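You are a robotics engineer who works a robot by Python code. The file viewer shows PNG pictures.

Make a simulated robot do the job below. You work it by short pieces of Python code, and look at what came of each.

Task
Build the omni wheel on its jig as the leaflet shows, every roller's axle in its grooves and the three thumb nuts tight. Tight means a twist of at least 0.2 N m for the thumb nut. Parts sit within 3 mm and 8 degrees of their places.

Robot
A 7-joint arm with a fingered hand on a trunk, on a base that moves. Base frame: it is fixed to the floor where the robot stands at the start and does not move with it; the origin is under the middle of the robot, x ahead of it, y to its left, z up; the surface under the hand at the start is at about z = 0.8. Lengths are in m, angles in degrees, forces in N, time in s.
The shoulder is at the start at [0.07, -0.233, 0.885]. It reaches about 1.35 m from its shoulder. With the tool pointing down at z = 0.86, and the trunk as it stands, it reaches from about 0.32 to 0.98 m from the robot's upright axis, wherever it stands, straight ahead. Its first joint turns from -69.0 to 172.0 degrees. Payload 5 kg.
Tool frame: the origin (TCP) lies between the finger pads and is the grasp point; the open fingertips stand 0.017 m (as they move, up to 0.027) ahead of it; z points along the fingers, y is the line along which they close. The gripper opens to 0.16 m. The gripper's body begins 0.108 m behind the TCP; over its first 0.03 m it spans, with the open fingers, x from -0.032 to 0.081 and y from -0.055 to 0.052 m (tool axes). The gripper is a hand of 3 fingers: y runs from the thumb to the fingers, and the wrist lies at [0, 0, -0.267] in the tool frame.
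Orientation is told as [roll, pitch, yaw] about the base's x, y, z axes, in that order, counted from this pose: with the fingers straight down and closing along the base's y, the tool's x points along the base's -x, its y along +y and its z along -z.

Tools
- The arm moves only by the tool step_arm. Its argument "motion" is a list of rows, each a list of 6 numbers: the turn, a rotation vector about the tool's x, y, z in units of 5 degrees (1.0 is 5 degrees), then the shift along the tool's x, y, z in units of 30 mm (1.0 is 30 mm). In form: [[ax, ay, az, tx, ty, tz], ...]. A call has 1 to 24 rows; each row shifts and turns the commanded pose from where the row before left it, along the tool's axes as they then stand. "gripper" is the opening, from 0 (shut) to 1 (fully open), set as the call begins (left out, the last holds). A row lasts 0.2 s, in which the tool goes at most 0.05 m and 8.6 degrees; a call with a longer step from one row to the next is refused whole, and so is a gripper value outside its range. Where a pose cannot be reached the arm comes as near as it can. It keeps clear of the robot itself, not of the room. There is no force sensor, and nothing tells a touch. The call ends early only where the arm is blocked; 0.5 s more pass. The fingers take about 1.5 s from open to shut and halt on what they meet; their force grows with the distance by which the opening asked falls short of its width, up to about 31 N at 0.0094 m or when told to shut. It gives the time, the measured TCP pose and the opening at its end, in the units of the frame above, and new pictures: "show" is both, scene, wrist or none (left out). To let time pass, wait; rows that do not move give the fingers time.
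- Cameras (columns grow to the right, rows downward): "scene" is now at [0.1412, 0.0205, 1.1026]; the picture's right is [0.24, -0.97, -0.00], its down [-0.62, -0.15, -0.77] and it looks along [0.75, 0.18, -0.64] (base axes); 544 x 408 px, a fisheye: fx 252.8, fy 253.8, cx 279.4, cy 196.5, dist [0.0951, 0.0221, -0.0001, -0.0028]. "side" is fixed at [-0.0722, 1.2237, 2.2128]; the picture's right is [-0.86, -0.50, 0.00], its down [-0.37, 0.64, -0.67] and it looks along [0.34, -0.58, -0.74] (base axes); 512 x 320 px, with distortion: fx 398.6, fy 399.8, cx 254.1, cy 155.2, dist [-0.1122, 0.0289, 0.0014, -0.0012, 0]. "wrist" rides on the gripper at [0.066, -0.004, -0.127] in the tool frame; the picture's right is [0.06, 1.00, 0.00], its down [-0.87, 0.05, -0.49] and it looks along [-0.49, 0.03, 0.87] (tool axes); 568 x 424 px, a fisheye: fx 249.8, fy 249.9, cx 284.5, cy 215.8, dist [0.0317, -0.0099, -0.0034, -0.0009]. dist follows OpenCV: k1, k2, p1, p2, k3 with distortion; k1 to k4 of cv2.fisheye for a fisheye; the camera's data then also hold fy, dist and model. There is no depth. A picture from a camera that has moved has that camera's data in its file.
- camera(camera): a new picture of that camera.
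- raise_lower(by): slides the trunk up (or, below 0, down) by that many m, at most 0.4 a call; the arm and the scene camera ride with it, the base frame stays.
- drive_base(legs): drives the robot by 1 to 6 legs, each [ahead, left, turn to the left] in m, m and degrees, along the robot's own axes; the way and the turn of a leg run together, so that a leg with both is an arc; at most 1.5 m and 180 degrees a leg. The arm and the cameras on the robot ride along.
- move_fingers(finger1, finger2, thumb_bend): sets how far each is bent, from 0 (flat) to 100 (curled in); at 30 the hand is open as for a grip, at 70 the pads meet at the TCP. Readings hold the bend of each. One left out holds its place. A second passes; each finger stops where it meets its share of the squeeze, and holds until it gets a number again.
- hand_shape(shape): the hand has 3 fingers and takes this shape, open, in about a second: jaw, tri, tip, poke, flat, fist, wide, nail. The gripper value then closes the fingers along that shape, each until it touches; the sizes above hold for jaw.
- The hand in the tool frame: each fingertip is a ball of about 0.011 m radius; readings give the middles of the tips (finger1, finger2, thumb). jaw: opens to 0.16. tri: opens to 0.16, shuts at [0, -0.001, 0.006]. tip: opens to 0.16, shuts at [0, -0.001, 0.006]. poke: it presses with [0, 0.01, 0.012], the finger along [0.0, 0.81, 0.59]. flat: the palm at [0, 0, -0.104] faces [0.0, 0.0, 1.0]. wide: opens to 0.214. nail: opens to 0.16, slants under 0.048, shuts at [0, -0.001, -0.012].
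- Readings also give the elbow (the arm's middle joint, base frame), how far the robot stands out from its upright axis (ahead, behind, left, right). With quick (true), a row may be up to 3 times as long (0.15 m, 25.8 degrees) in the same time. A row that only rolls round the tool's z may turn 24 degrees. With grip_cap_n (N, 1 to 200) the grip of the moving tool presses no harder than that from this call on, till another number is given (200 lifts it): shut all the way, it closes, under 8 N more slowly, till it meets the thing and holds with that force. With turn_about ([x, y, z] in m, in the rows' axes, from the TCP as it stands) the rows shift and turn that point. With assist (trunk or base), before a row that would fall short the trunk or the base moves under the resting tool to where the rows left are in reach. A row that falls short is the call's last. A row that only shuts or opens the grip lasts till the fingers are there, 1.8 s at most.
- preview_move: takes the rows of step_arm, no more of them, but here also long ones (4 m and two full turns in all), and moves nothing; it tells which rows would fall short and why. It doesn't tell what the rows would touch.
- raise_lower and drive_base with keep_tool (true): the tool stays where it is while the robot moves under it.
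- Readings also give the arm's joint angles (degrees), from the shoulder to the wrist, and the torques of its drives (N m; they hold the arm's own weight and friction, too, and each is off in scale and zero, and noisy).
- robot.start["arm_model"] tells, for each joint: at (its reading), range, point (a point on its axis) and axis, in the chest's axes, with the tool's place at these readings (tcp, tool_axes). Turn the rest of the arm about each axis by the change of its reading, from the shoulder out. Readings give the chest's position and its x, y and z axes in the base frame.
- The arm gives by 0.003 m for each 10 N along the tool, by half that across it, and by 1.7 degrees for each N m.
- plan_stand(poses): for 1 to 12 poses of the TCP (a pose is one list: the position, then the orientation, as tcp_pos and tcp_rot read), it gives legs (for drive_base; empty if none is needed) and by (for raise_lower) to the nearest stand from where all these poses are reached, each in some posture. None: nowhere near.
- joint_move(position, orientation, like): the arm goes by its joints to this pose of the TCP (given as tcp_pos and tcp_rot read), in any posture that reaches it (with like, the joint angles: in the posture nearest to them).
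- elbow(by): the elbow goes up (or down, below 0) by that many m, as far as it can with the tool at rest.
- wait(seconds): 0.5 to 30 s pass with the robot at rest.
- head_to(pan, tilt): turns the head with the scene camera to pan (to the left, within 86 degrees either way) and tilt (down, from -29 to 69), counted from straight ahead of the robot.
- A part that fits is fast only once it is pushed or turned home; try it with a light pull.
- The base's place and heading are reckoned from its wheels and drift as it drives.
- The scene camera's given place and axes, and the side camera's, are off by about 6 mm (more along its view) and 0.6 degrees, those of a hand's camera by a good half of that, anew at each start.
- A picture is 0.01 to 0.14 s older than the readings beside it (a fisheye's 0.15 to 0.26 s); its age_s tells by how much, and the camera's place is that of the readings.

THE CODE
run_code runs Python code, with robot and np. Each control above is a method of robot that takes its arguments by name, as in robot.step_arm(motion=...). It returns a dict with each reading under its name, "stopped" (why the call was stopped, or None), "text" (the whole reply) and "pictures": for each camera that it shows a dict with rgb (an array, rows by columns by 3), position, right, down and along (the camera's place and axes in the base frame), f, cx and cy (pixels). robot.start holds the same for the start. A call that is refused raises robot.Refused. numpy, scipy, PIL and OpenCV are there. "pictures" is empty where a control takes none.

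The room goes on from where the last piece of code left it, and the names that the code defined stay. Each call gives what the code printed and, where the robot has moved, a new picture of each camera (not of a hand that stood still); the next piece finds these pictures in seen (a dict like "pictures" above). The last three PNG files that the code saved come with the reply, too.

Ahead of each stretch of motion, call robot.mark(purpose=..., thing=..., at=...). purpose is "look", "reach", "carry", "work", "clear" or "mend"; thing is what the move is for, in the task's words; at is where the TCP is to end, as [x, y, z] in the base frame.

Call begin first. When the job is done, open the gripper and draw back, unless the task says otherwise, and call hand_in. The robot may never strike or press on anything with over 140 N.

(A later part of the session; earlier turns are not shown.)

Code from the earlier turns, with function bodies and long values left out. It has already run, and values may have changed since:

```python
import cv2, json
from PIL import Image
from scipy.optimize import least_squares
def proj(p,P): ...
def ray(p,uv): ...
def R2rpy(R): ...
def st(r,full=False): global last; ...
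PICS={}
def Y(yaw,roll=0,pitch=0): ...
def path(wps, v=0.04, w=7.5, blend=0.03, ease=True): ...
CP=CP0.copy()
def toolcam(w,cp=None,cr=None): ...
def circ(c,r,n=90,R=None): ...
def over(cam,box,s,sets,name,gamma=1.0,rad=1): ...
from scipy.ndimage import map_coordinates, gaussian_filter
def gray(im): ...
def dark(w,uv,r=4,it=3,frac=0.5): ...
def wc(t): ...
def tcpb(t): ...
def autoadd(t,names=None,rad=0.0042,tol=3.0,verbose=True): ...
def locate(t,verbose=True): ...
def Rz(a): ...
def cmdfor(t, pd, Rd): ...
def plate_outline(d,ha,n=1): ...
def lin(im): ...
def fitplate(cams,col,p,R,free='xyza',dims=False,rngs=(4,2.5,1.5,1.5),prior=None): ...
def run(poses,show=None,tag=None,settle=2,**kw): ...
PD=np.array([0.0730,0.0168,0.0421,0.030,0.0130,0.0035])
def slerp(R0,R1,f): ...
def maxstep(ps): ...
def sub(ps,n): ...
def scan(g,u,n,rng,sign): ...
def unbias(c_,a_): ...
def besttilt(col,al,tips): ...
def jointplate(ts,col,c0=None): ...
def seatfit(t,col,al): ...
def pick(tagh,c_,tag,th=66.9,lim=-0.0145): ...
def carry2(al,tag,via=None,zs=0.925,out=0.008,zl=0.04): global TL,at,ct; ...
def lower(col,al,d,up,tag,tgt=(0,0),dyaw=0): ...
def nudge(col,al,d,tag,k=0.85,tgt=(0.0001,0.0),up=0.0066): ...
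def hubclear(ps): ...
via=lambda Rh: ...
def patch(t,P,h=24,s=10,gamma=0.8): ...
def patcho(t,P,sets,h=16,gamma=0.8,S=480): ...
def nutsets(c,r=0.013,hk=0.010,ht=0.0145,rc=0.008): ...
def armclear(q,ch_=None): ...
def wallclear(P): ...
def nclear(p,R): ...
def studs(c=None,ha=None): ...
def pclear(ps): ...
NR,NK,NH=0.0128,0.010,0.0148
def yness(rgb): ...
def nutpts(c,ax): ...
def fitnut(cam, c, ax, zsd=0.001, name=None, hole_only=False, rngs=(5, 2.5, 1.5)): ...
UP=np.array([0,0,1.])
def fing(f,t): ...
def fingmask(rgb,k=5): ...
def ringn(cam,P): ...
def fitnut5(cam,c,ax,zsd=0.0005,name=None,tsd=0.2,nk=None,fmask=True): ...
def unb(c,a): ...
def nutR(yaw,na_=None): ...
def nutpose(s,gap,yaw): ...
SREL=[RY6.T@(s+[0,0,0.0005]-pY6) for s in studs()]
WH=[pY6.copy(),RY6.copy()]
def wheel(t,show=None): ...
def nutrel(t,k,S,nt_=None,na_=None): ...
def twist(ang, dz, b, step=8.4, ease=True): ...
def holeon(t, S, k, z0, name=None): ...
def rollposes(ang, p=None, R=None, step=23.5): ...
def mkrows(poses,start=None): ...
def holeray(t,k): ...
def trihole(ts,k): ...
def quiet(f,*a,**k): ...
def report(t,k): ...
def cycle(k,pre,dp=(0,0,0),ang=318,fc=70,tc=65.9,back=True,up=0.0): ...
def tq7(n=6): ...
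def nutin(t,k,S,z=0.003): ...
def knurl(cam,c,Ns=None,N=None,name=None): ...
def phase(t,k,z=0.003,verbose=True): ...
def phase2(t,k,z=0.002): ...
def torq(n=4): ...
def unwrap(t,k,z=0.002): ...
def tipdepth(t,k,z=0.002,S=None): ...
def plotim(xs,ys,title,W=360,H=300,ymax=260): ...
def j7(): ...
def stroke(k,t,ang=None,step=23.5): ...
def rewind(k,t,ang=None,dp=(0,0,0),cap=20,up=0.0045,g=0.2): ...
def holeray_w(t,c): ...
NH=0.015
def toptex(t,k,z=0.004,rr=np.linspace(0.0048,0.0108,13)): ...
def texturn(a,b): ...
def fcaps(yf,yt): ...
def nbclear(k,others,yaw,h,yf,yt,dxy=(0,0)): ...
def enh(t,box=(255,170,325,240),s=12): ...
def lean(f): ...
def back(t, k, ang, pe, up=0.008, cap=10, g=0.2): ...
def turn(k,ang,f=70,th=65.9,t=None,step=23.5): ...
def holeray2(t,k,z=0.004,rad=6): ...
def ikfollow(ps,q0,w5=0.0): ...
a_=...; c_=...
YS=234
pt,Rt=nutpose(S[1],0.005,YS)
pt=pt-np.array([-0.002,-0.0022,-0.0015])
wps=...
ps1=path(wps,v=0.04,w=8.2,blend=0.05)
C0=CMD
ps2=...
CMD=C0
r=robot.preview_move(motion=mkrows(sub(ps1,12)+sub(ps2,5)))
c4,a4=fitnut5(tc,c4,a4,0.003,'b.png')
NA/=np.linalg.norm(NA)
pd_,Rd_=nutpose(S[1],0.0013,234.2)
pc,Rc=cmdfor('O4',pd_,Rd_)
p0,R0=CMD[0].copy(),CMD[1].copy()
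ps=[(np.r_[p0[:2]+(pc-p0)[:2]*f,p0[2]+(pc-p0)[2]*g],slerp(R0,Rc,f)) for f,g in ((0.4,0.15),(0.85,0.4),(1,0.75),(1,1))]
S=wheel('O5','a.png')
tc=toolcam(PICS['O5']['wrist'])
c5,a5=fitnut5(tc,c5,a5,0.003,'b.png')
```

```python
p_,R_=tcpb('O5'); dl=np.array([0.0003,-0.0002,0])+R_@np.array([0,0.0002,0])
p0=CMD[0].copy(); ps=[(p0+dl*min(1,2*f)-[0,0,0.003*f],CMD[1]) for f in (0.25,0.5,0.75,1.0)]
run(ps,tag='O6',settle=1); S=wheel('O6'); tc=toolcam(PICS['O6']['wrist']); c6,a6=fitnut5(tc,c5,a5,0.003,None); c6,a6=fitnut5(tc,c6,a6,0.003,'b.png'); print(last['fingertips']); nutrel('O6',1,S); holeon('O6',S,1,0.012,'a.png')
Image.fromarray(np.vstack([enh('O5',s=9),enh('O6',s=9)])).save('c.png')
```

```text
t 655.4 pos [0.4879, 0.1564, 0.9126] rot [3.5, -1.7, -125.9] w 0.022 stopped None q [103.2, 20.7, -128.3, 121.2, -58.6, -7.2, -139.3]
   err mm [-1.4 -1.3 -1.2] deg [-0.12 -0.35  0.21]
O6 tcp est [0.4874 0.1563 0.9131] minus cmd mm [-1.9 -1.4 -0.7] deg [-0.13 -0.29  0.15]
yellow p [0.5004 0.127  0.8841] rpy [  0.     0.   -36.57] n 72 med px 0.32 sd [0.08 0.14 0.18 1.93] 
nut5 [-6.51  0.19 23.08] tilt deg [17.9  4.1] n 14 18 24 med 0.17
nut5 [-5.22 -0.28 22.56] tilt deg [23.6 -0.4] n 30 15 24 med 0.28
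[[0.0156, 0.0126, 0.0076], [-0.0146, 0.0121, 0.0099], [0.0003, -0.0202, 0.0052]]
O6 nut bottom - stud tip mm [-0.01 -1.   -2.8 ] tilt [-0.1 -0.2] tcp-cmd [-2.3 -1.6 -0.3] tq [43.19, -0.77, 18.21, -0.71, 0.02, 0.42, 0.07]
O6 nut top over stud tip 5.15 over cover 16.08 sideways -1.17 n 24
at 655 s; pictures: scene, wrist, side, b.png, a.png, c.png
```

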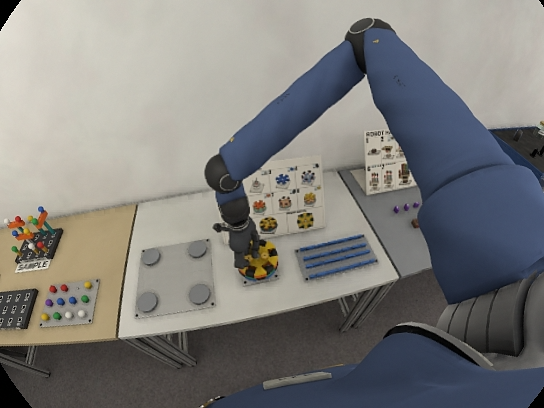

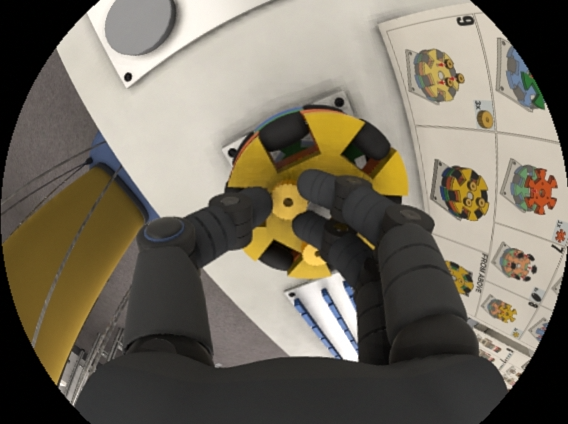

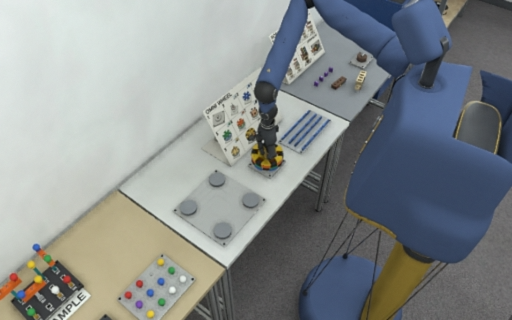

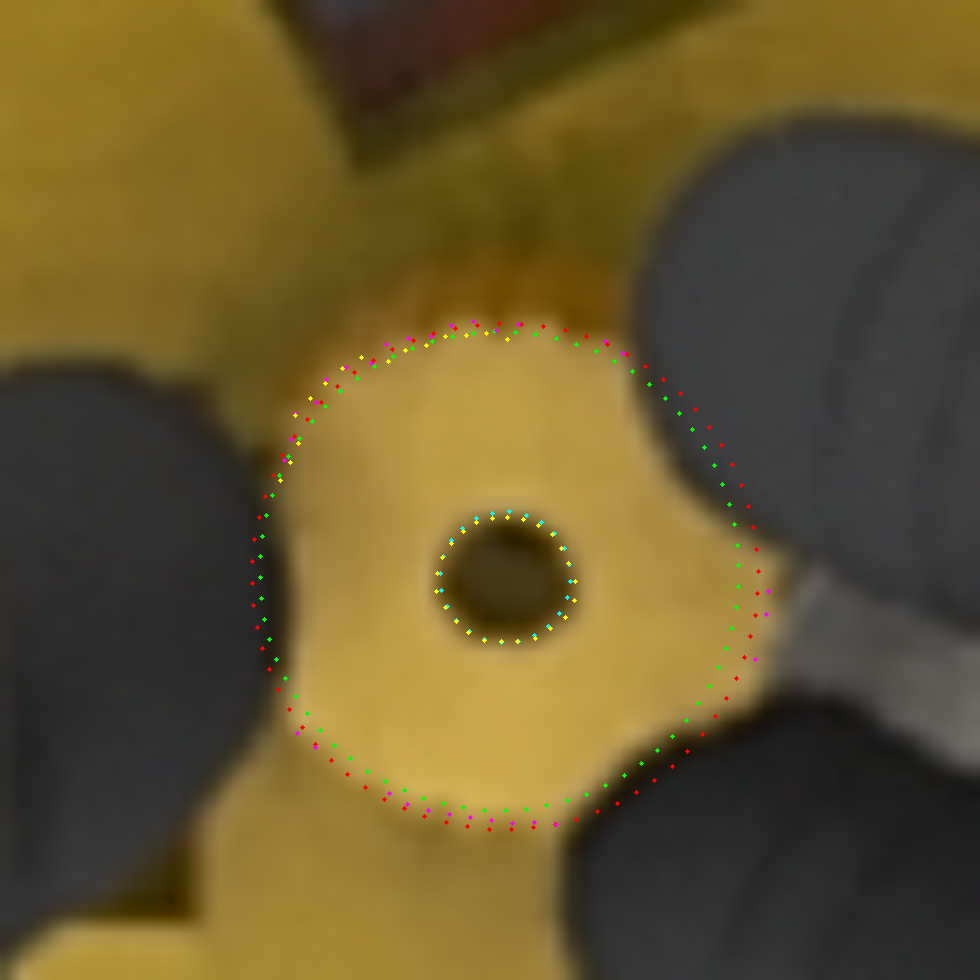

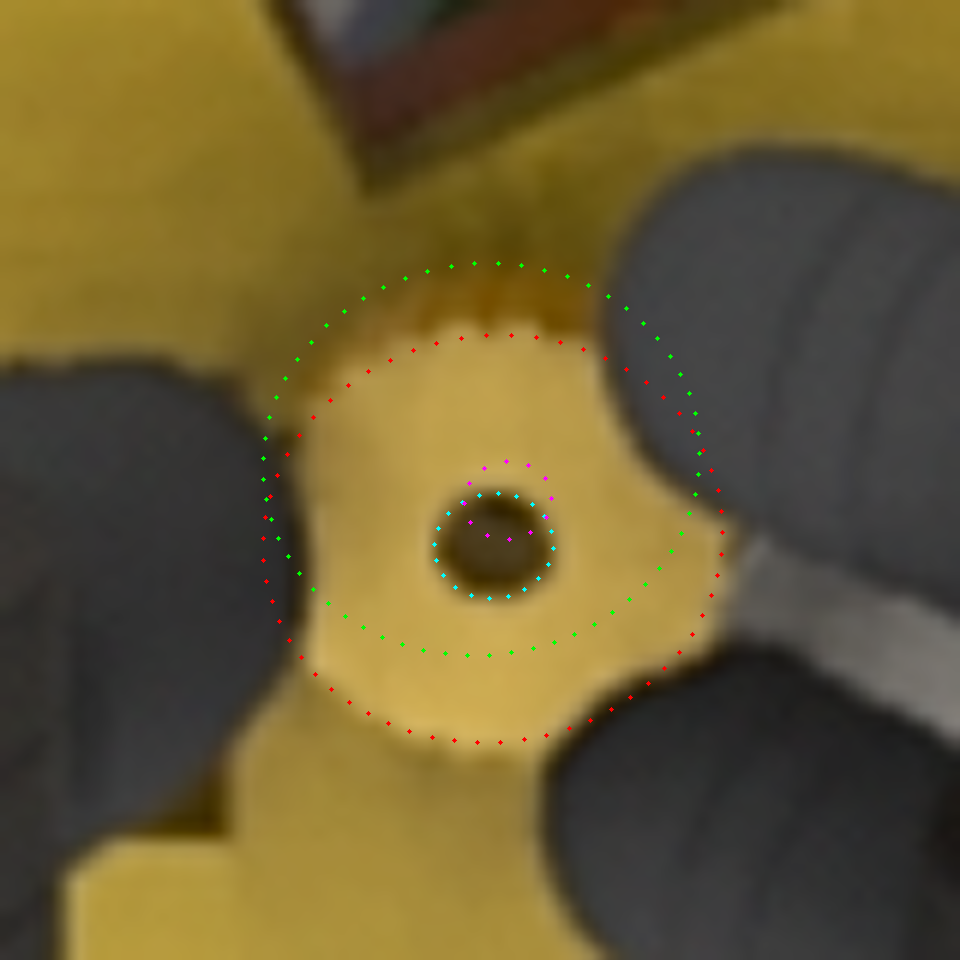

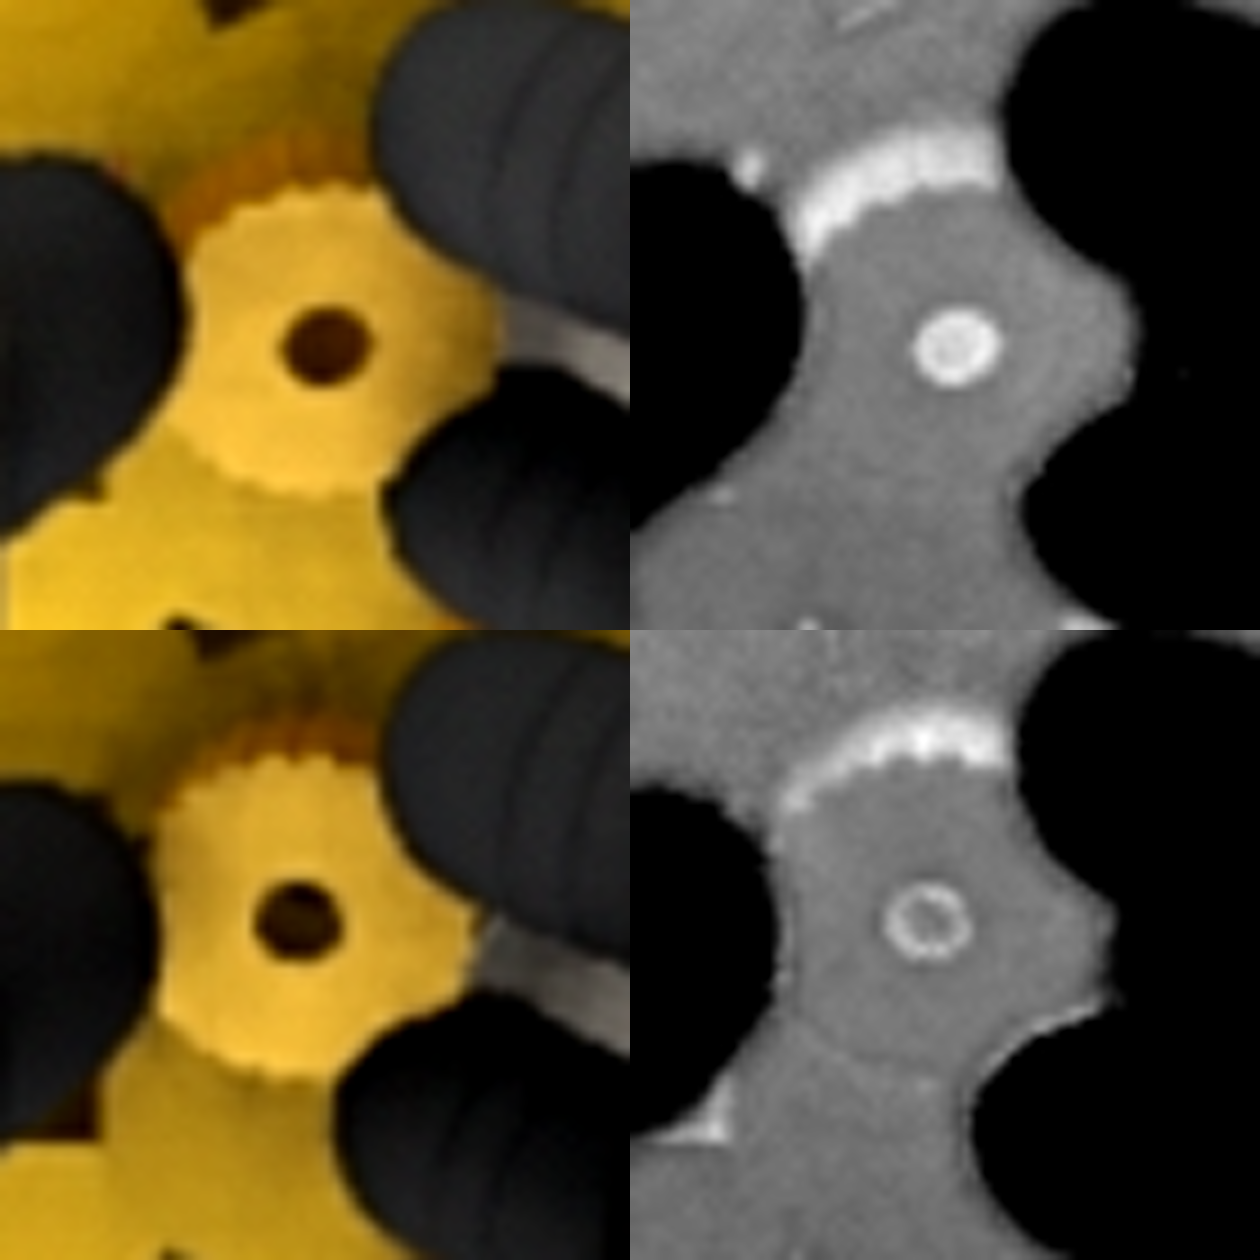

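```python
for t in ('O4','O5','O6'):
    autoadd(t,names=['jFL','jNL','rFL','rNL','rNR','rFR'],verbose=True); locate(t)
    p,R,_=fitplate([wc(t)],'yellow',np.array([0.5003,0.1254,0.8832]),Rz(-36.6),free='xyza',rngs=(2,1.5,1.2))
P,_=plate_outline(PD,30); Wp,WR=np.array([0.5003,0.1254,0.8832]),Rz(-36.55)
over(wc('O6'),(215,90,425,295),5,[P@WR.T+Wp,P@R.T+p,np.vstack([circ(Wp+WR@SREL[2]+[0,0,0.0041],r,30) for r in (0.0033,NR)])],'a.png',0.85,rad=1)
Image.fromarray(np.vstack([np.hstack([enh(t,s=5) for t in ts]) for ts in (('M4','M5'),('M6','M7'),('N1','N3'),('O5','O6'))])).save('b.png')
```

```text
O4 [('jFL', array([-0.5, -0.1])), ('rNL', array([-0.1, -0.1]))]
O4 tcp [0.4879 0.1547 0.9215] [   2.9    -5.93 -125.98] minus cmd [-1.9 -3.1 -0.1] px 0.03
yellow p [0.5002 0.1247 0.8832] rpy [  0.     0.   -36.72] n 77 med px 0.29 sd [0.07 0.14 0.19 2.13] 
O5 [('rNL', array([-0.,  0.]))]
O5 tcp [0.4865 0.1556 0.9153] [   3.33   -1.76 -125.95] minus cmd [-2.4 -2.4 -1.4] px 0.02
yellow p [0.5001 0.1254 0.8832] rpy [  0.     0.   -36.62] n 75 med px 0.31 sd [0.07 0.14 0.18 1.89] 
O6 [('rNL', array([ 0., -0.]))]
O6 tcp [0.487  0.1561 0.9135] [   3.45   -1.77 -125.98] minus cmd [-2.3 -1.6 -0.3] px 0.03
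yellow p [0.5005 0.1269 0.884 ] rpy [  0.     0.   -36.55] n 73 med px 0.3 sd [0.08 0.13 0.17 1.89]
at 655 s; pictures: a.png, b.png
```

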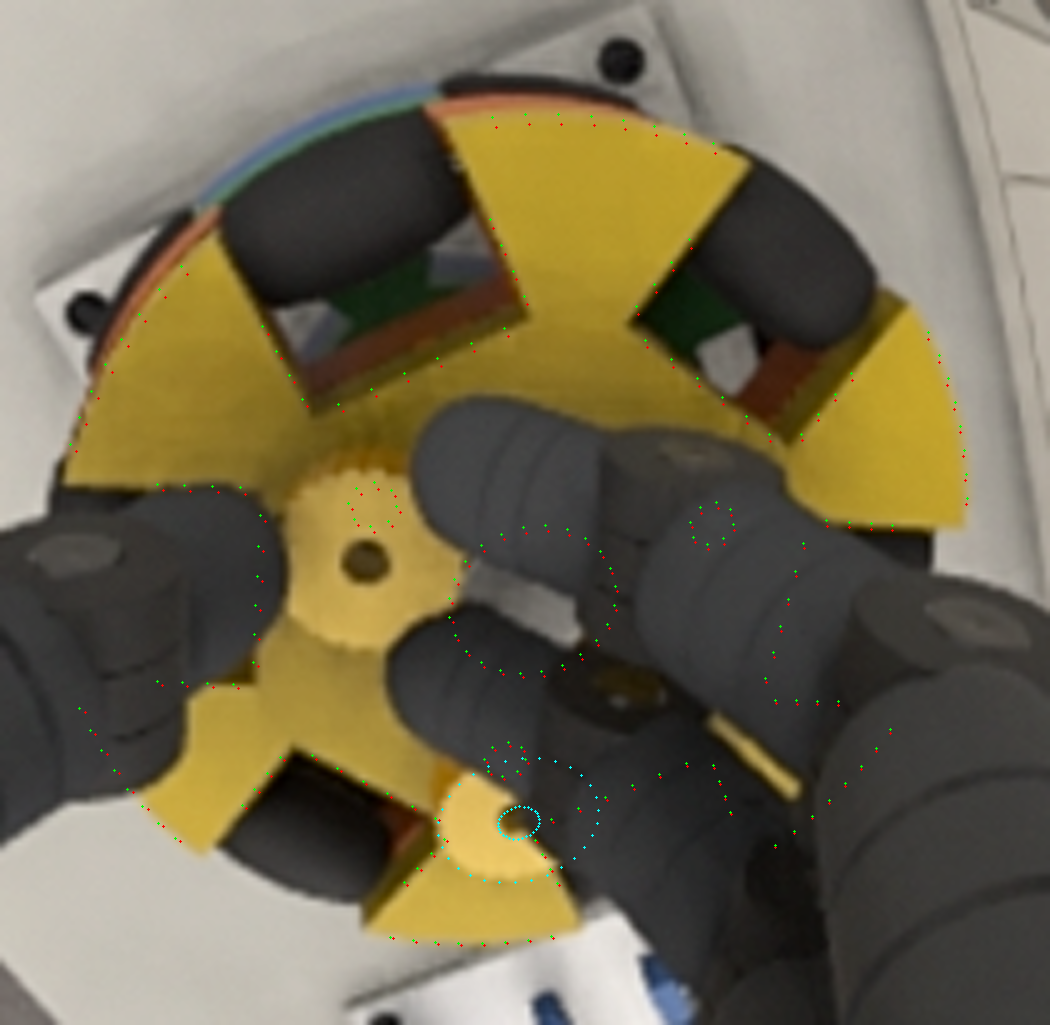

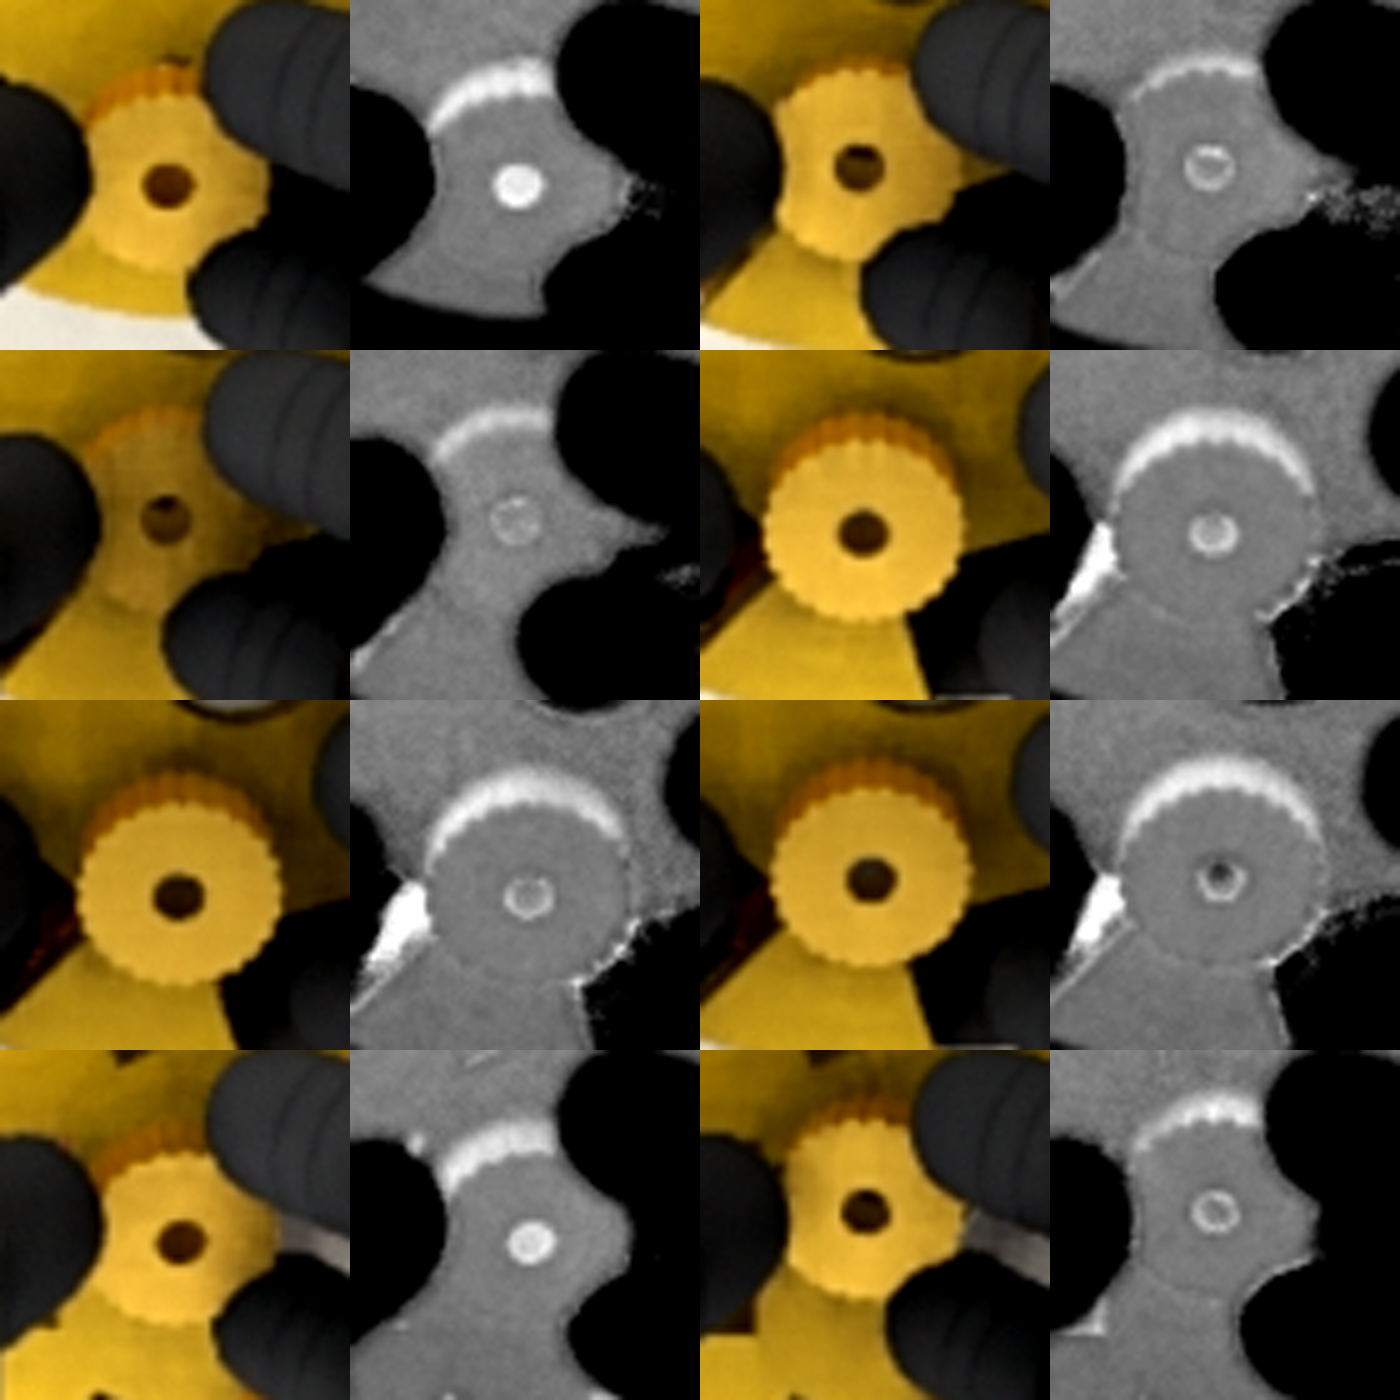

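```python
def fit6(t,c,ax,cal=None,name=None,fix=False):
    cam=toolcam(PICS[t]['wrist']); f=cam['rgb'].astype(float); L=lin(cam['rgb'])
    bl=gaussian_filter(f[...,2],0.5); rg=gaussian_filter((f[...,0]-f[...,1])/(f[...,0]+20),0.4)*300; gg=gaussian_filter(gray(cam['rgb']),0.5)
    dk=cv2.dilate(((f[...,0]-f[...,2])<25).astype(np.uint8),np.ones((5,5))).astype(float); free=lambda E:map_coordinates(dk,[E[:,1],E[:,0]],order=0,mode='nearest')<0.5
    c=np.array(c,float); ax=np.array(ax,float)/np.linalg.norm(ax); cal=np.zeros(3) if cal is None else np.array(cal)
    def rings(c,ax):
        e1=np.cross(ax,[1,0,0.]); e1/=np.linalg.norm(e1); Rn=np.c_[e1,np.cross(ax,e1),ax]; return circ(c,NR,120,Rn),circ(c-ax*NK,NR,120,Rn),circ(c,0.0033,32,Rn)
    for rng in (2.5,1.6,1.3):
        T,Bm,Hh=rings(c,ax); dn=proj(cam,c-ax*NK)[0]-proj(cam,c)[0]; dn/=np.linalg.norm(dn); ut,nt_=ringn(cam,T); ub,nb=ringn(cam,Bm); uh,nh=ringn(cam,Hh)
        Et,s1=scan(bl,ut,nt_,rng,-1); o1=(s1>4)&free(Et); Eb,s2=scan(rg,ub,nb,min(rng,1.6),-1); o2=(nb@dn>0.7)&(s2>4)&free(Eb); Eh,s3=scan(gg,uh,nh,rng,1); o3=s3>5
        e1=np.cross(ax,[1,0,0.]); e1/=np.linalg.norm(e1); e2=np.cross(ax,e1)
        def un(x): x=x-1; a=ax+50*(x[3]*e1+x[4]*e2); return c+x[:3],a/np.linalg.norm(a)
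        def parts(x):
            T,Bm,Hh=rings(*un(x)); return ((proj(cam,T)-Et)*nt_).sum(1)[o1],((proj(cam,Bm)-Eb)*nb).sum(1)[o2],((proj(cam,Hh)-Eh)*nh).sum(1)[o3]
        def res(x): a,b,h=parts(x); return np.r_[a-cal[0],b-cal[1],2*(h+(x[5]-1)*1000)]
        if fix: a,b,h=parts(np.ones(6)); continue
        s=least_squares(res,np.ones(6),x_scale=1e-3,loss='soft_l1',f_scale=0.5,diff_step=1e-6); c,ax=un(s.x)
    if fix: print(t,'resid',np.round([a.mean(),b.mean(),h.mean()],2),len(a),len(b)); return np.array([a.mean(),b.mean(),h.mean()])
    if name:
        u=proj(cam,c)[0]; T,Bm,Hh=rings(c,ax); x0,y0=int(u[0])-35,int(u[1])-40; over(cam,(x0,y0,x0+70,y0+70),14,[T,Bm,Hh,Et[o1],Eb[o2]],name,0.9,rad=2)
    return c,ax,o1.sum(),o2.sum()
W0=[WH[0].copy(),WH[1].copy()]; cals=[]
for t,h in (('M7',0.0078),('N1',0.0069),('N2',0.0062),('N3',0.0053),('N4',0.0046)):
    S_=quiet(wheel,t); hh=quiet(holeon,t,S_,2,h); p_,R_=tcpb(t); c=R_.T@(S_[2]+[0,0,h]-p_); cam=toolcam(PICS[t]['wrist']); v=dark(PICS[t]['wrist'],proj(cam,c)[0],6,it=5); r_=ray(cam,v[None])[0]; c=CP+r_*(c[2]-CP[2])/r_[2]
    cals.append(fit6(t,c,R_.T@UP,fix=True))
CAL=np.mean(cals,0); print(CAL)
for t,k,c0,a0 in (('M7',2,[0,-0.001,0.005],[0,0,-1]),('N3',2,[0,0,0.006],[0,0,-1]),('M4',2,[-0.001,0,0.006],[0,0,-1]),('M5',2,[0.002,-0.0016,0.006],[0.22,-0.06,-1]),('O4',1,[-0.002,0.0015,0.007],[-0.04,0.06,-1]),('O5',1,[-0.002,0.0015,0.007],[-0.04,0.06,-1]),('O6',1,[0.002,-0.0003,0.008],[0.06,0,-1])):
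    S_=quiet(wheel,t); c,ax,n1_,n2_=fit6(t,c0,a0,CAL,'a.png' if t=='O6' else None); p_,R_=tcpb(t); sT=R_.T@(S_[k]-p_); up=R_.T@UP
    print(t,'top',np.round(c*1e3,1),'tilt in tool',np.round(np.degrees(ax[:2]),1),'vs upright',np.round(np.degrees((ax-up)[:2]),1),'bottom-stud (tool)',np.round((c-ax*NH-sT)*1e3,1),n1_,n2_)
```

```text
M7 resid [ 0.   -0.41  0.12] 96 31
N1 resid [ 0.11 -0.29  0.14] 99 31
N2 resid [ 0.07 -0.47  0.17] 102 31
N3 resid [ 0.1  -0.27  0.15] 102 31
N4 resid [ 0.12 -0.28  0.18] 101 31
[ 0.0793 -0.3436  0.1496]
M7 top [ 0.2 -1.1  4.7] tilt in tool [ 0.2 -0.7] vs upright [ 0.3 -1. ] bottom-stud (tool) [ 0.6 -0.   6.4] 95 31
N3 top [ 0.2 -0.1  5.8] tilt in tool [-0.7 -0.7] vs upright [-0.7 -1. ] bottom-stud (tool) [0.3 0.2 9.4] 101 31
M4 top [-0.9 -0.4  6.2] tilt in tool [-0.4 -2.8] vs upright [-0.2 -3. ] bottom-stud (tool) [-1.6  0.2 -6.2] 44 19
M5 top [ 1.  -1.7  7.6] tilt in tool [10.9 -3.1] vs upright [11.1 -3.3] bottom-stud (tool) [-0.8 -0.5  4.3] 48 22
O4 top [-3.4  1.6  9.5] tilt in tool [-0.4  3.3] vs upright [5.5 0.4] bottom-stud (tool) [-3.7  1.1 -3. ] 44 17
O5 top [-3.3  1.6  9.3] tilt in tool [-0.5  4.1] vs upright [1.3 0.8] bottom-stud (tool) [-1.9 -0.5  2.9] 47 23
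O6 top [-0.5 -0.7 12.3] tilt in tool [ 3.2 -4. ] vs upright [ 4.9 -7.4] bottom-stud (tool) [-0.8  0.2  8.8] 48 21
at 655 s; pictures: a.png
```

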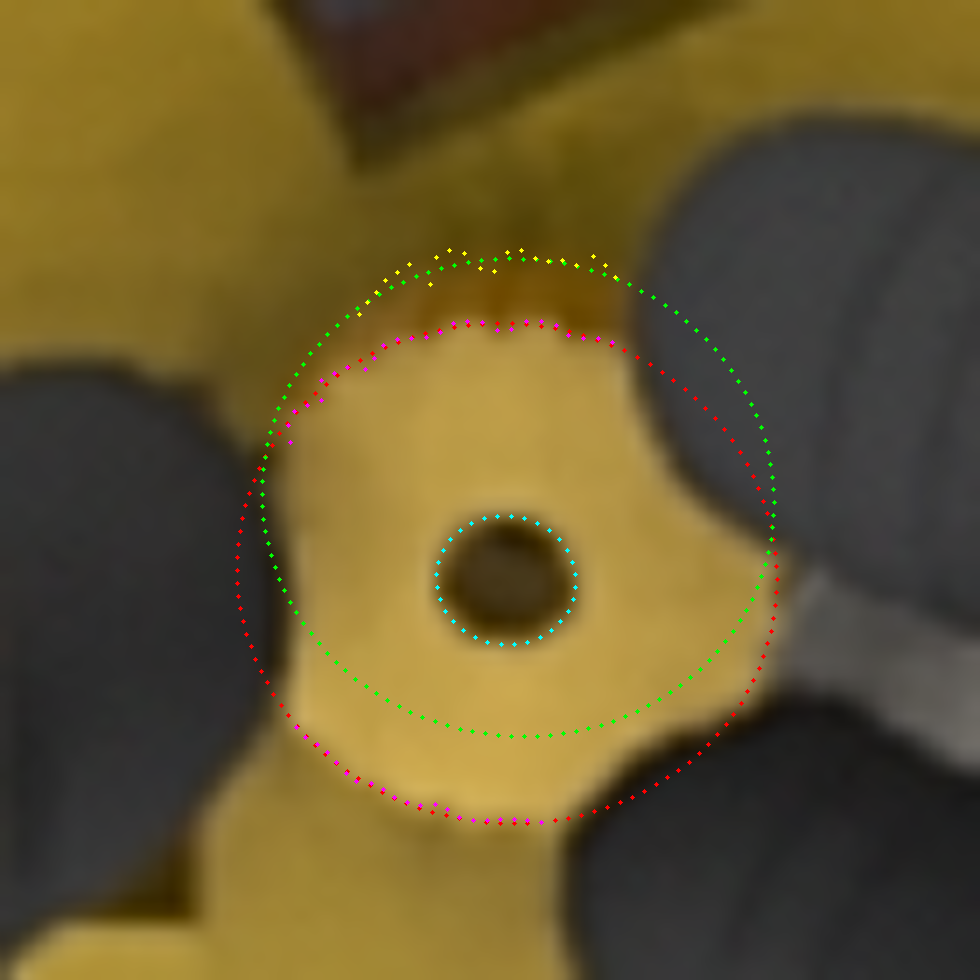

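```python
es=[]
for t in ('O5','O6'):
    S_=quiet(wheel,t); p_,R_=tcpb(t); es.append(PICS[t]['cmd'][0]-(p_-np.r_[S_[1][:2],WH[0][2]]))
print(np.round(es,4)); PC1=np.mean(es,0)+[0,0,0.0228]
robot.mark(purpose='work',thing='thumb nut 3: run it down its stud',at=[0.4875,0.153,0.906])
p0,R0=CMD[0].copy(),CMD[1].copy(); RS1=Y(234)
ps=[(p0,R0),(p0,R0)]+path([(PC1,RS1)],v=0.003,w=2.5)
run(ps,gripper=0.185,grip_cap_n=10,tag='O7',settle=1); S=report('O7',1); h=holeon('O7',S,1,0.008,'a.png'); print(last['fingertips'])
p_,R_=tcpb('O7'); c,ax,_,_=fit6('O7',R_.T@(S[1]+[0,0,h]-p_),[0,0,-1],CAL); print('top',np.round(c*1e3,1),'vs upright',np.round(np.degrees((ax-R_.T@UP)[:2]),1),'bottom-stud',np.round((c-ax*NH-R_.T@(S[1]-p_))*1e3,1))
```

```text
[[0.4895 0.1553 0.8846]
 [0.4897 0.1561 0.8844]]
t 658.0 pos [0.488, 0.1528, 0.9066] rot [0.3, -0.1, -125.8] w 0.0294 stopped None q [102.3, 23.4, -128.2, 120.7, -56.1, -6.4, -142.8]
   err mm [-1.6 -2.9 -0.7] deg [-0.26 -0.18  0.2 ]
O7 tcp est [0.4875 0.153  0.9061] minus cmd mm [-2.1 -2.7 -1.2] deg [-0.31 -0.16  0.23]
   O7 wheel [0.5003 0.1255 0.8835] -36.49 tcp-stud [-0.02 -0.09] over cover 23.0 yaw err 0.22 w 0.0294 [63.0, 63.0, 63.0] J7 -142.8 tq7 0.17
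O7 nut top over stud tip 7.05 over cover 17.97 sideways 0.71 n 24
[[0.0158, 0.0254, 0.0055], [-0.015, 0.0259, 0.0059], [0.0006, -0.027, 0.0049]]
top [0.8 0.6 3.8] vs upright [-1.8 -0.3] bottom-stud [1.2 0.7 6.7]
at 658 s; pictures: scene, wrist, side, a.png
```

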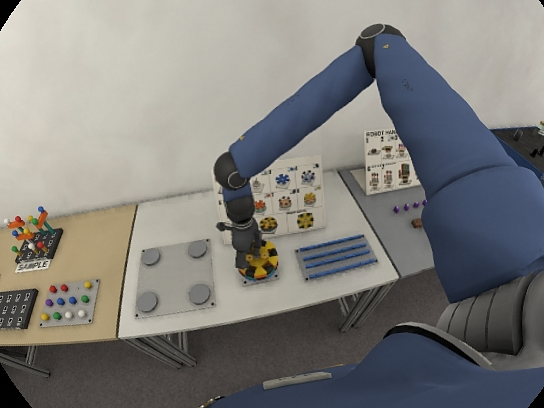

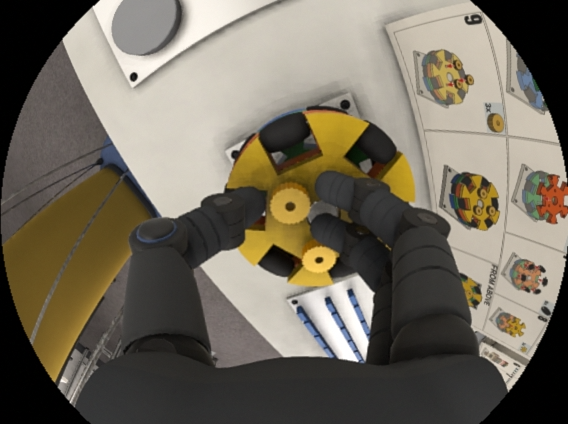

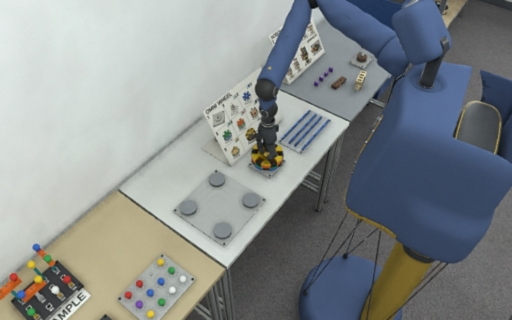

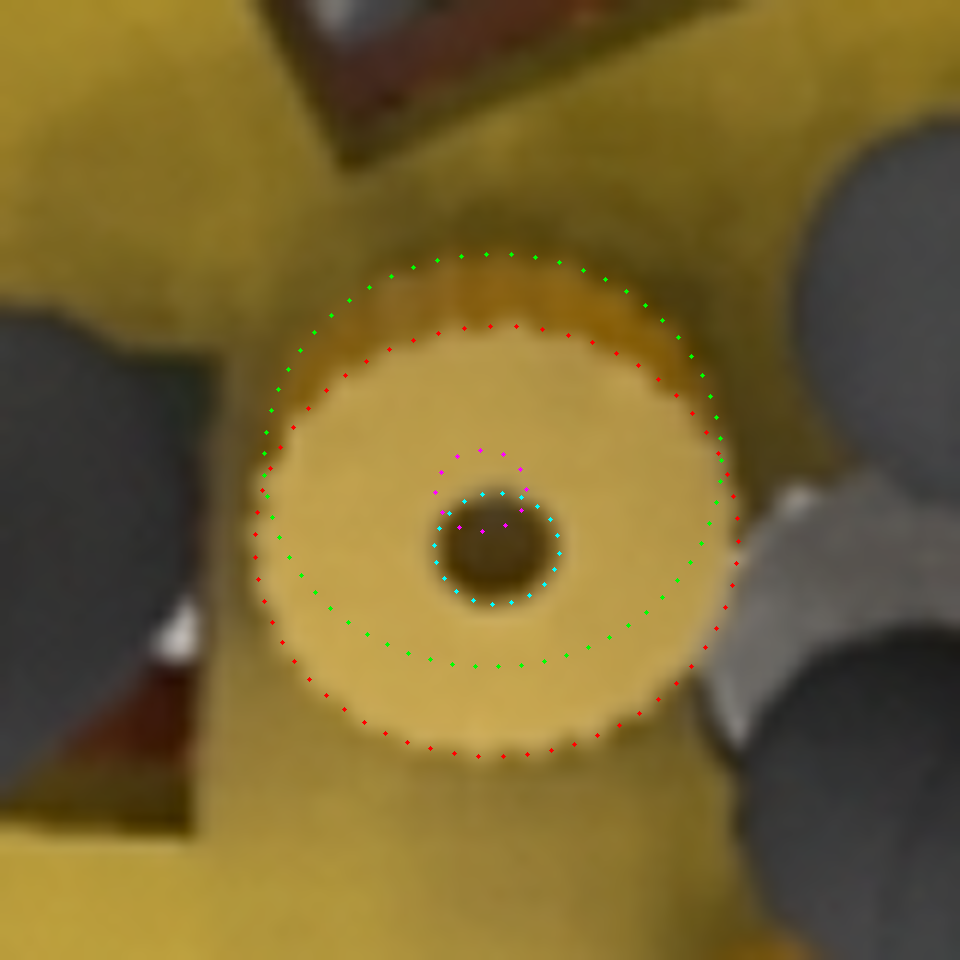

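```python
turn(1,305,t='P1a'); S=report('P1a',1)
pe=PC1+[0.0007,0.0002,-0.0004]
S=back('P1',1,305,pe,g=0.185); holeon('P1',S,1,0.007,'a.png'); x=trihole(['P1a','P1'],1); p_,R_=tcpb('P1'); print('tcp - nut',np.round((p_-WH[0]-WH[1]@x)*1e3,2)); phase2('P1',2,0.004)
```

```text
t 659.2 pos [0.4882, 0.1528, 0.9063] rot [0.3, -0.1, -125.8] w 0.0255 stopped None q [102.3, 23.4, -128.2, 120.6, -56.1, -6.5, -142.8]
    [[0.0144, 0.015, 0.0073], [-0.0159, 0.015, 0.0072], [0.0007, -0.0216, 0.0049]] [68.0, 67.0, 64.0]
    end [0.4887, 0.1541, 0.9062] [0.2, -0.1, -71.0] [69.0, 69.0, 63.0] 159.0 -0.02 [0.0118, 0.0135, -0.0252]
   P1a wheel [0.4992 0.1252 0.8827] -37.48 tcp-stud [2.02 0.98] over cover 23.3 yaw err 0.01 w 0.0247 [69.0, 69.0, 63.0] J7 159.0 tq7 -0.02
   P1 wheel [0.5    0.1257 0.8828] -36.4 tcp-stud [0.69 0.22] over cover 22.5 yaw err 0.24 w 0.0309 [63.0, 62.0, 62.0] J7 -143.0 tq7 0.23
P1 nut top over stud tip 6.06 over cover 16.99 sideways 0.58 n 24
yellow p [0.4992 0.1252 0.8827] rpy [  0.     0.   -37.48] n 76 med px 0.2 sd [0.07 0.1  0.15 1.57] 
yellow p [0.5    0.1255 0.8829] rpy [  0.    0.  -36.4] n 87 med px 0.24 sd [0.06 0.09 0.15 1.52] 
['P1a', 'P1'] nut top over cover mm 18.32 xy - stud [0.51 0.73] miss [0.02 0.02]
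tcp - nut [-0.15 -0.06  4.18]
   P1 knurl on wheel 3.8 amp 6.4
at 667 s; pictures: scene, wrist, side, a.png
```

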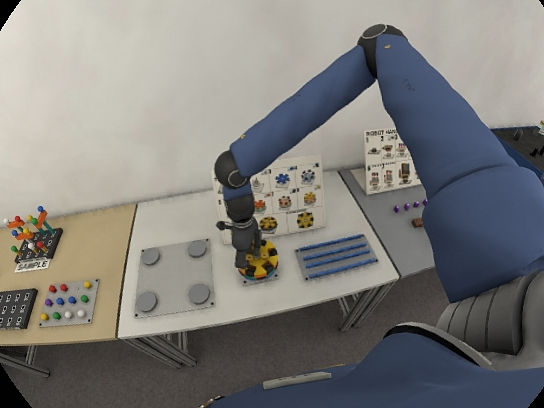

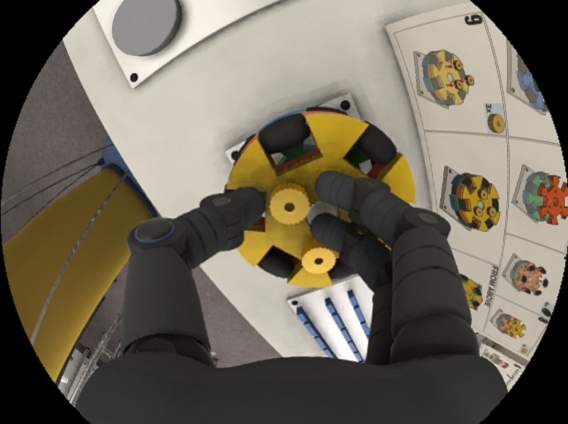

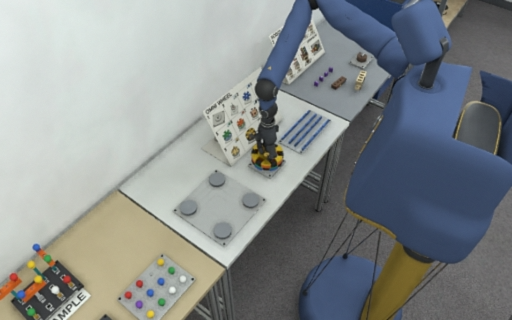

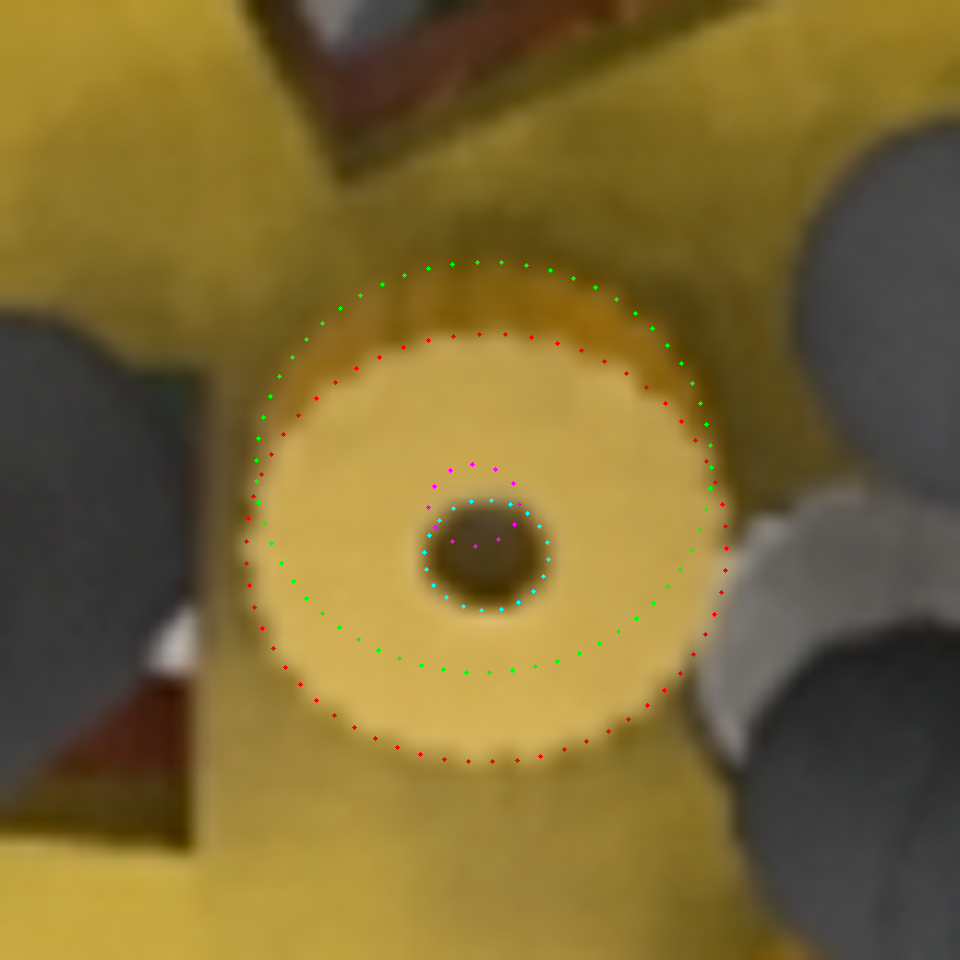

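```python
SREL[1]=SREL[1]+np.array([0.0005,0.0007,0]); pe=pe+[-0.0005,-0.0003,0]
for i,g in ((2,0.185),(3,0.18),(4,0.175)):
    turn(1,305); pe=pe-[0,0,0.0005]
    S=back(f'P{i}',1,305,pe,g=g,cap=10 if i<4 else 18); h=holeon(f'P{i}',S,1,0.006,'a.png')
phase2('P4',1,0.0045); phase2('P4',2,0.004); nutin('P4',1,S,0.0045)
```

```text
t 668.3 pos [0.4865, 0.1543, 0.9041] rot [0.1, -0.2, -125.9] w 0.0255 stopped None q [101.9, 23.9, -127.4, 120.7, -56.7, -6.5, -142.9]
    [[0.0143, 0.0153, 0.0071], [-0.0149, 0.0161, 0.0078], [0.0005, -0.0227, 0.0058]] [67.0, 67.0, 64.0]
    end [0.4879, 0.1542, 0.904] [0.0, -0.1, -70.6] [68.0, 68.0, 65.0] 158.6 0.31 [0.0133, 0.015, -0.0232]
   P2 wheel [0.4999 0.1263 0.8838] -36.67 tcp-stud [-0.03 -1.27] over cover 21.3 yaw err 0.57 w 0.0293 [62.0, 62.0, 63.0] J7 -143.0 tq7 0.35
P2 nut top over stud tip 6.46 over cover 17.38 sideways -0.05 n 24
t 677.3 pos [0.4871, 0.1534, 0.904] rot [0.3, -0.2, -125.8] w 0.0267 stopped None q [102.4, 23.4, -128.3, 120.6, -56.0, -6.4, -142.9]
    [[0.0153, 0.0157, 0.008], [-0.0147, 0.0152, 0.0083], [0.0003, -0.0221, 0.0049]] [67.0, 67.0, 64.0]
    end [0.4873, 0.1539, 0.9046] [0.1, 0.0, -71.1] [68.0, 68.0, 65.0] 159.1 -0.03 [0.0141, 0.0139, -0.0233]
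   P3 wheel [0.5004 0.1261 0.8842] -37.06 tcp-stud [-0.9   0.11] over cover 21.7 yaw err 0.62 w 0.028 [63.0, 63.0, 63.0] J7 -143.2 tq7 0.21
P3 nut top over stud tip 5.65 over cover 16.58 sideways 0.06 n 24
t 686.5 pos [0.4885, 0.1534, 0.9045] rot [0.3, -0.1, -125.5] w 0.0259 stopped None q [101.9, 23.8, -127.6, 120.6, -56.6, -6.6, -143.2]
    [[0.0143, 0.0164, 0.008], [-0.0143, 0.0146, 0.0085], [-0.0003, -0.0222, 0.0037]] [67.0, 67.0, 64.0]
    end [0.4885, 0.1529, 0.9045] [0.1, -0.2, -71.0] [69.0, 69.0, 66.0] 158.6 0.18 [0.0125, 0.0127, -0.0231]
   P4 wheel [0.5004 0.1262 0.8842] -36.38 tcp-stud [ 0.25 -0.45] over cover 21.4 yaw err 0.47 w 0.0282 [63.0, 63.0, 63.0] J7 -143.0 tq7 0.07
P4 nut top over stud tip 4.65 over cover 15.58 sideways -0.07 n 24
   P4 knurl on wheel 4.2 amp 5.5
   P4 knurl on wheel 3.5 amp 6.7
   P4 nut-stud [-0.63 -1.1   2.29] in tool [-1.02 -0.34  8.23]
at 694 s; pictures: scene, wrist, side, a.png
```

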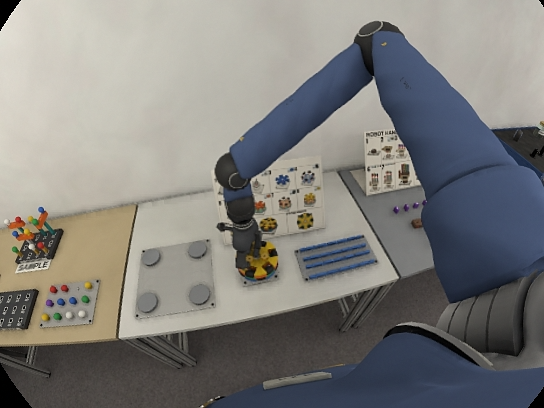

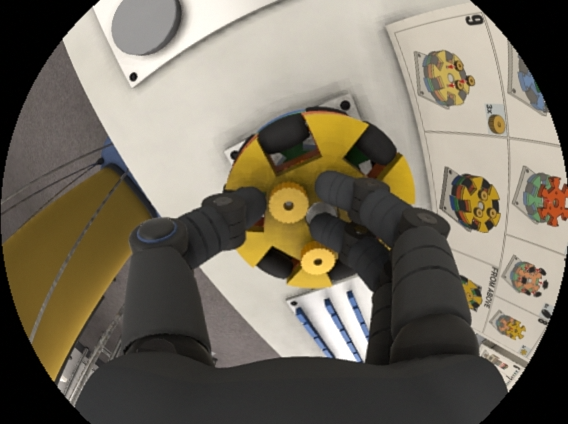

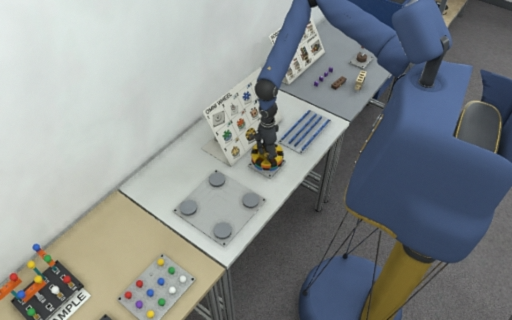

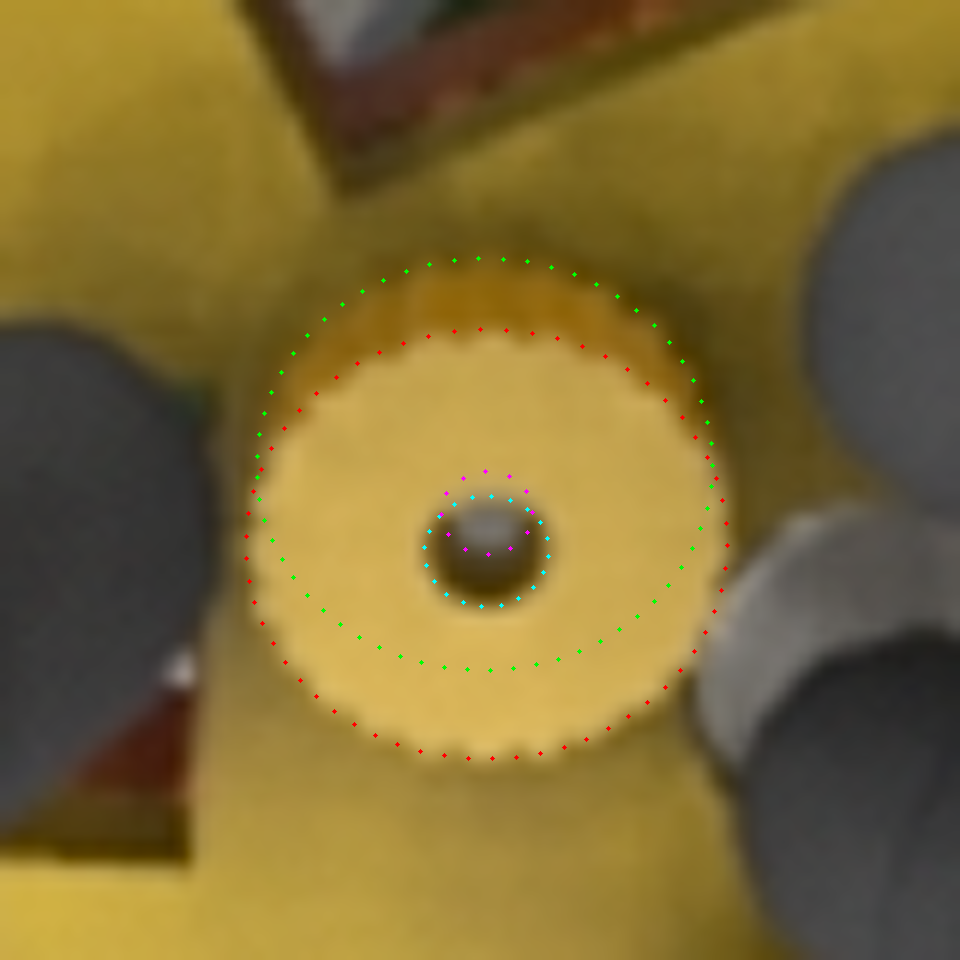

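```python
robot.mark(purpose='work',thing='thumb nut 3: tighten',at=[0.4885,0.153,0.904])
turn(1,305,f=70.1,th=66.1,t='P5a'); S=report('P5a',1); phase2('P5a',1,0.004)
pe=pe+[0,0.0002,-0.0006]
S=back('P5',1,305,pe,g=0.175,cap=18); h=holeon('P5',S,1,0.004,'a.png'); trihole(['P5a','P5'],1); phase2('P5',1,0.004); phase2('P5',2,0.004)
```

```text
t 695.6 pos [0.4877, 0.1534, 0.9056] rot [0.0, -0.2, -125.8] w 0.0231 stopped None q [103.0, 22.8, -129.7, 120.4, -54.3, -6.1, -142.9]
    [[0.0148, 0.014, 0.0077], [-0.0148, 0.0152, 0.0084], [0.0001, -0.0214, 0.0046]] [68.0, 67.0, 66.0]
    end [0.4883, 0.1549, 0.9051] [0.3, -0.3, -71.0] [69.0, 69.0, 64.0] 159.3 0.33 [0.0121, 0.0134, -0.0214]
   P5a wheel [0.499  0.1254 0.8837] -39.87 tcp-stud [0.53 0.63] over cover 21.8 yaw err -0.06 w 0.0208 [69.0, 69.0, 64.0] J7 159.3 tq7 0.33
   P5a knurl on wheel 7.6 amp 7.0
   P5 wheel [0.5001 0.1258 0.8832] -38.88 tcp-stud [-1.09 -1.12] over cover 20.6 yaw err 0.45 w 0.0279 [63.0, 63.0, 63.0] J7 -143.0 tq7 0.2
P5 nut top over stud tip 3.73 over cover 14.66 sideways 0.26 n 24
yellow p [0.499  0.1254 0.8837] rpy [  0.     0.   -39.87] n 82 med px 0.23 sd [0.07 0.11 0.16 1.47] 
yellow p [0.5002 0.1257 0.8832] rpy [  0.     0.   -38.88] n 80 med px 0.25 sd [0.06 0.09 0.15 1.67] 
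['P5a', 'P5'] nut top over cover mm 15.15 xy - stud [0.23 0.25] miss [0.03 0.03]
   P5 knurl on wheel 5.9 amp 6.1
   P5 knurl on wheel 3.6 amp 6.5
at 703 s; pictures: scene, wrist, side, a.png
```

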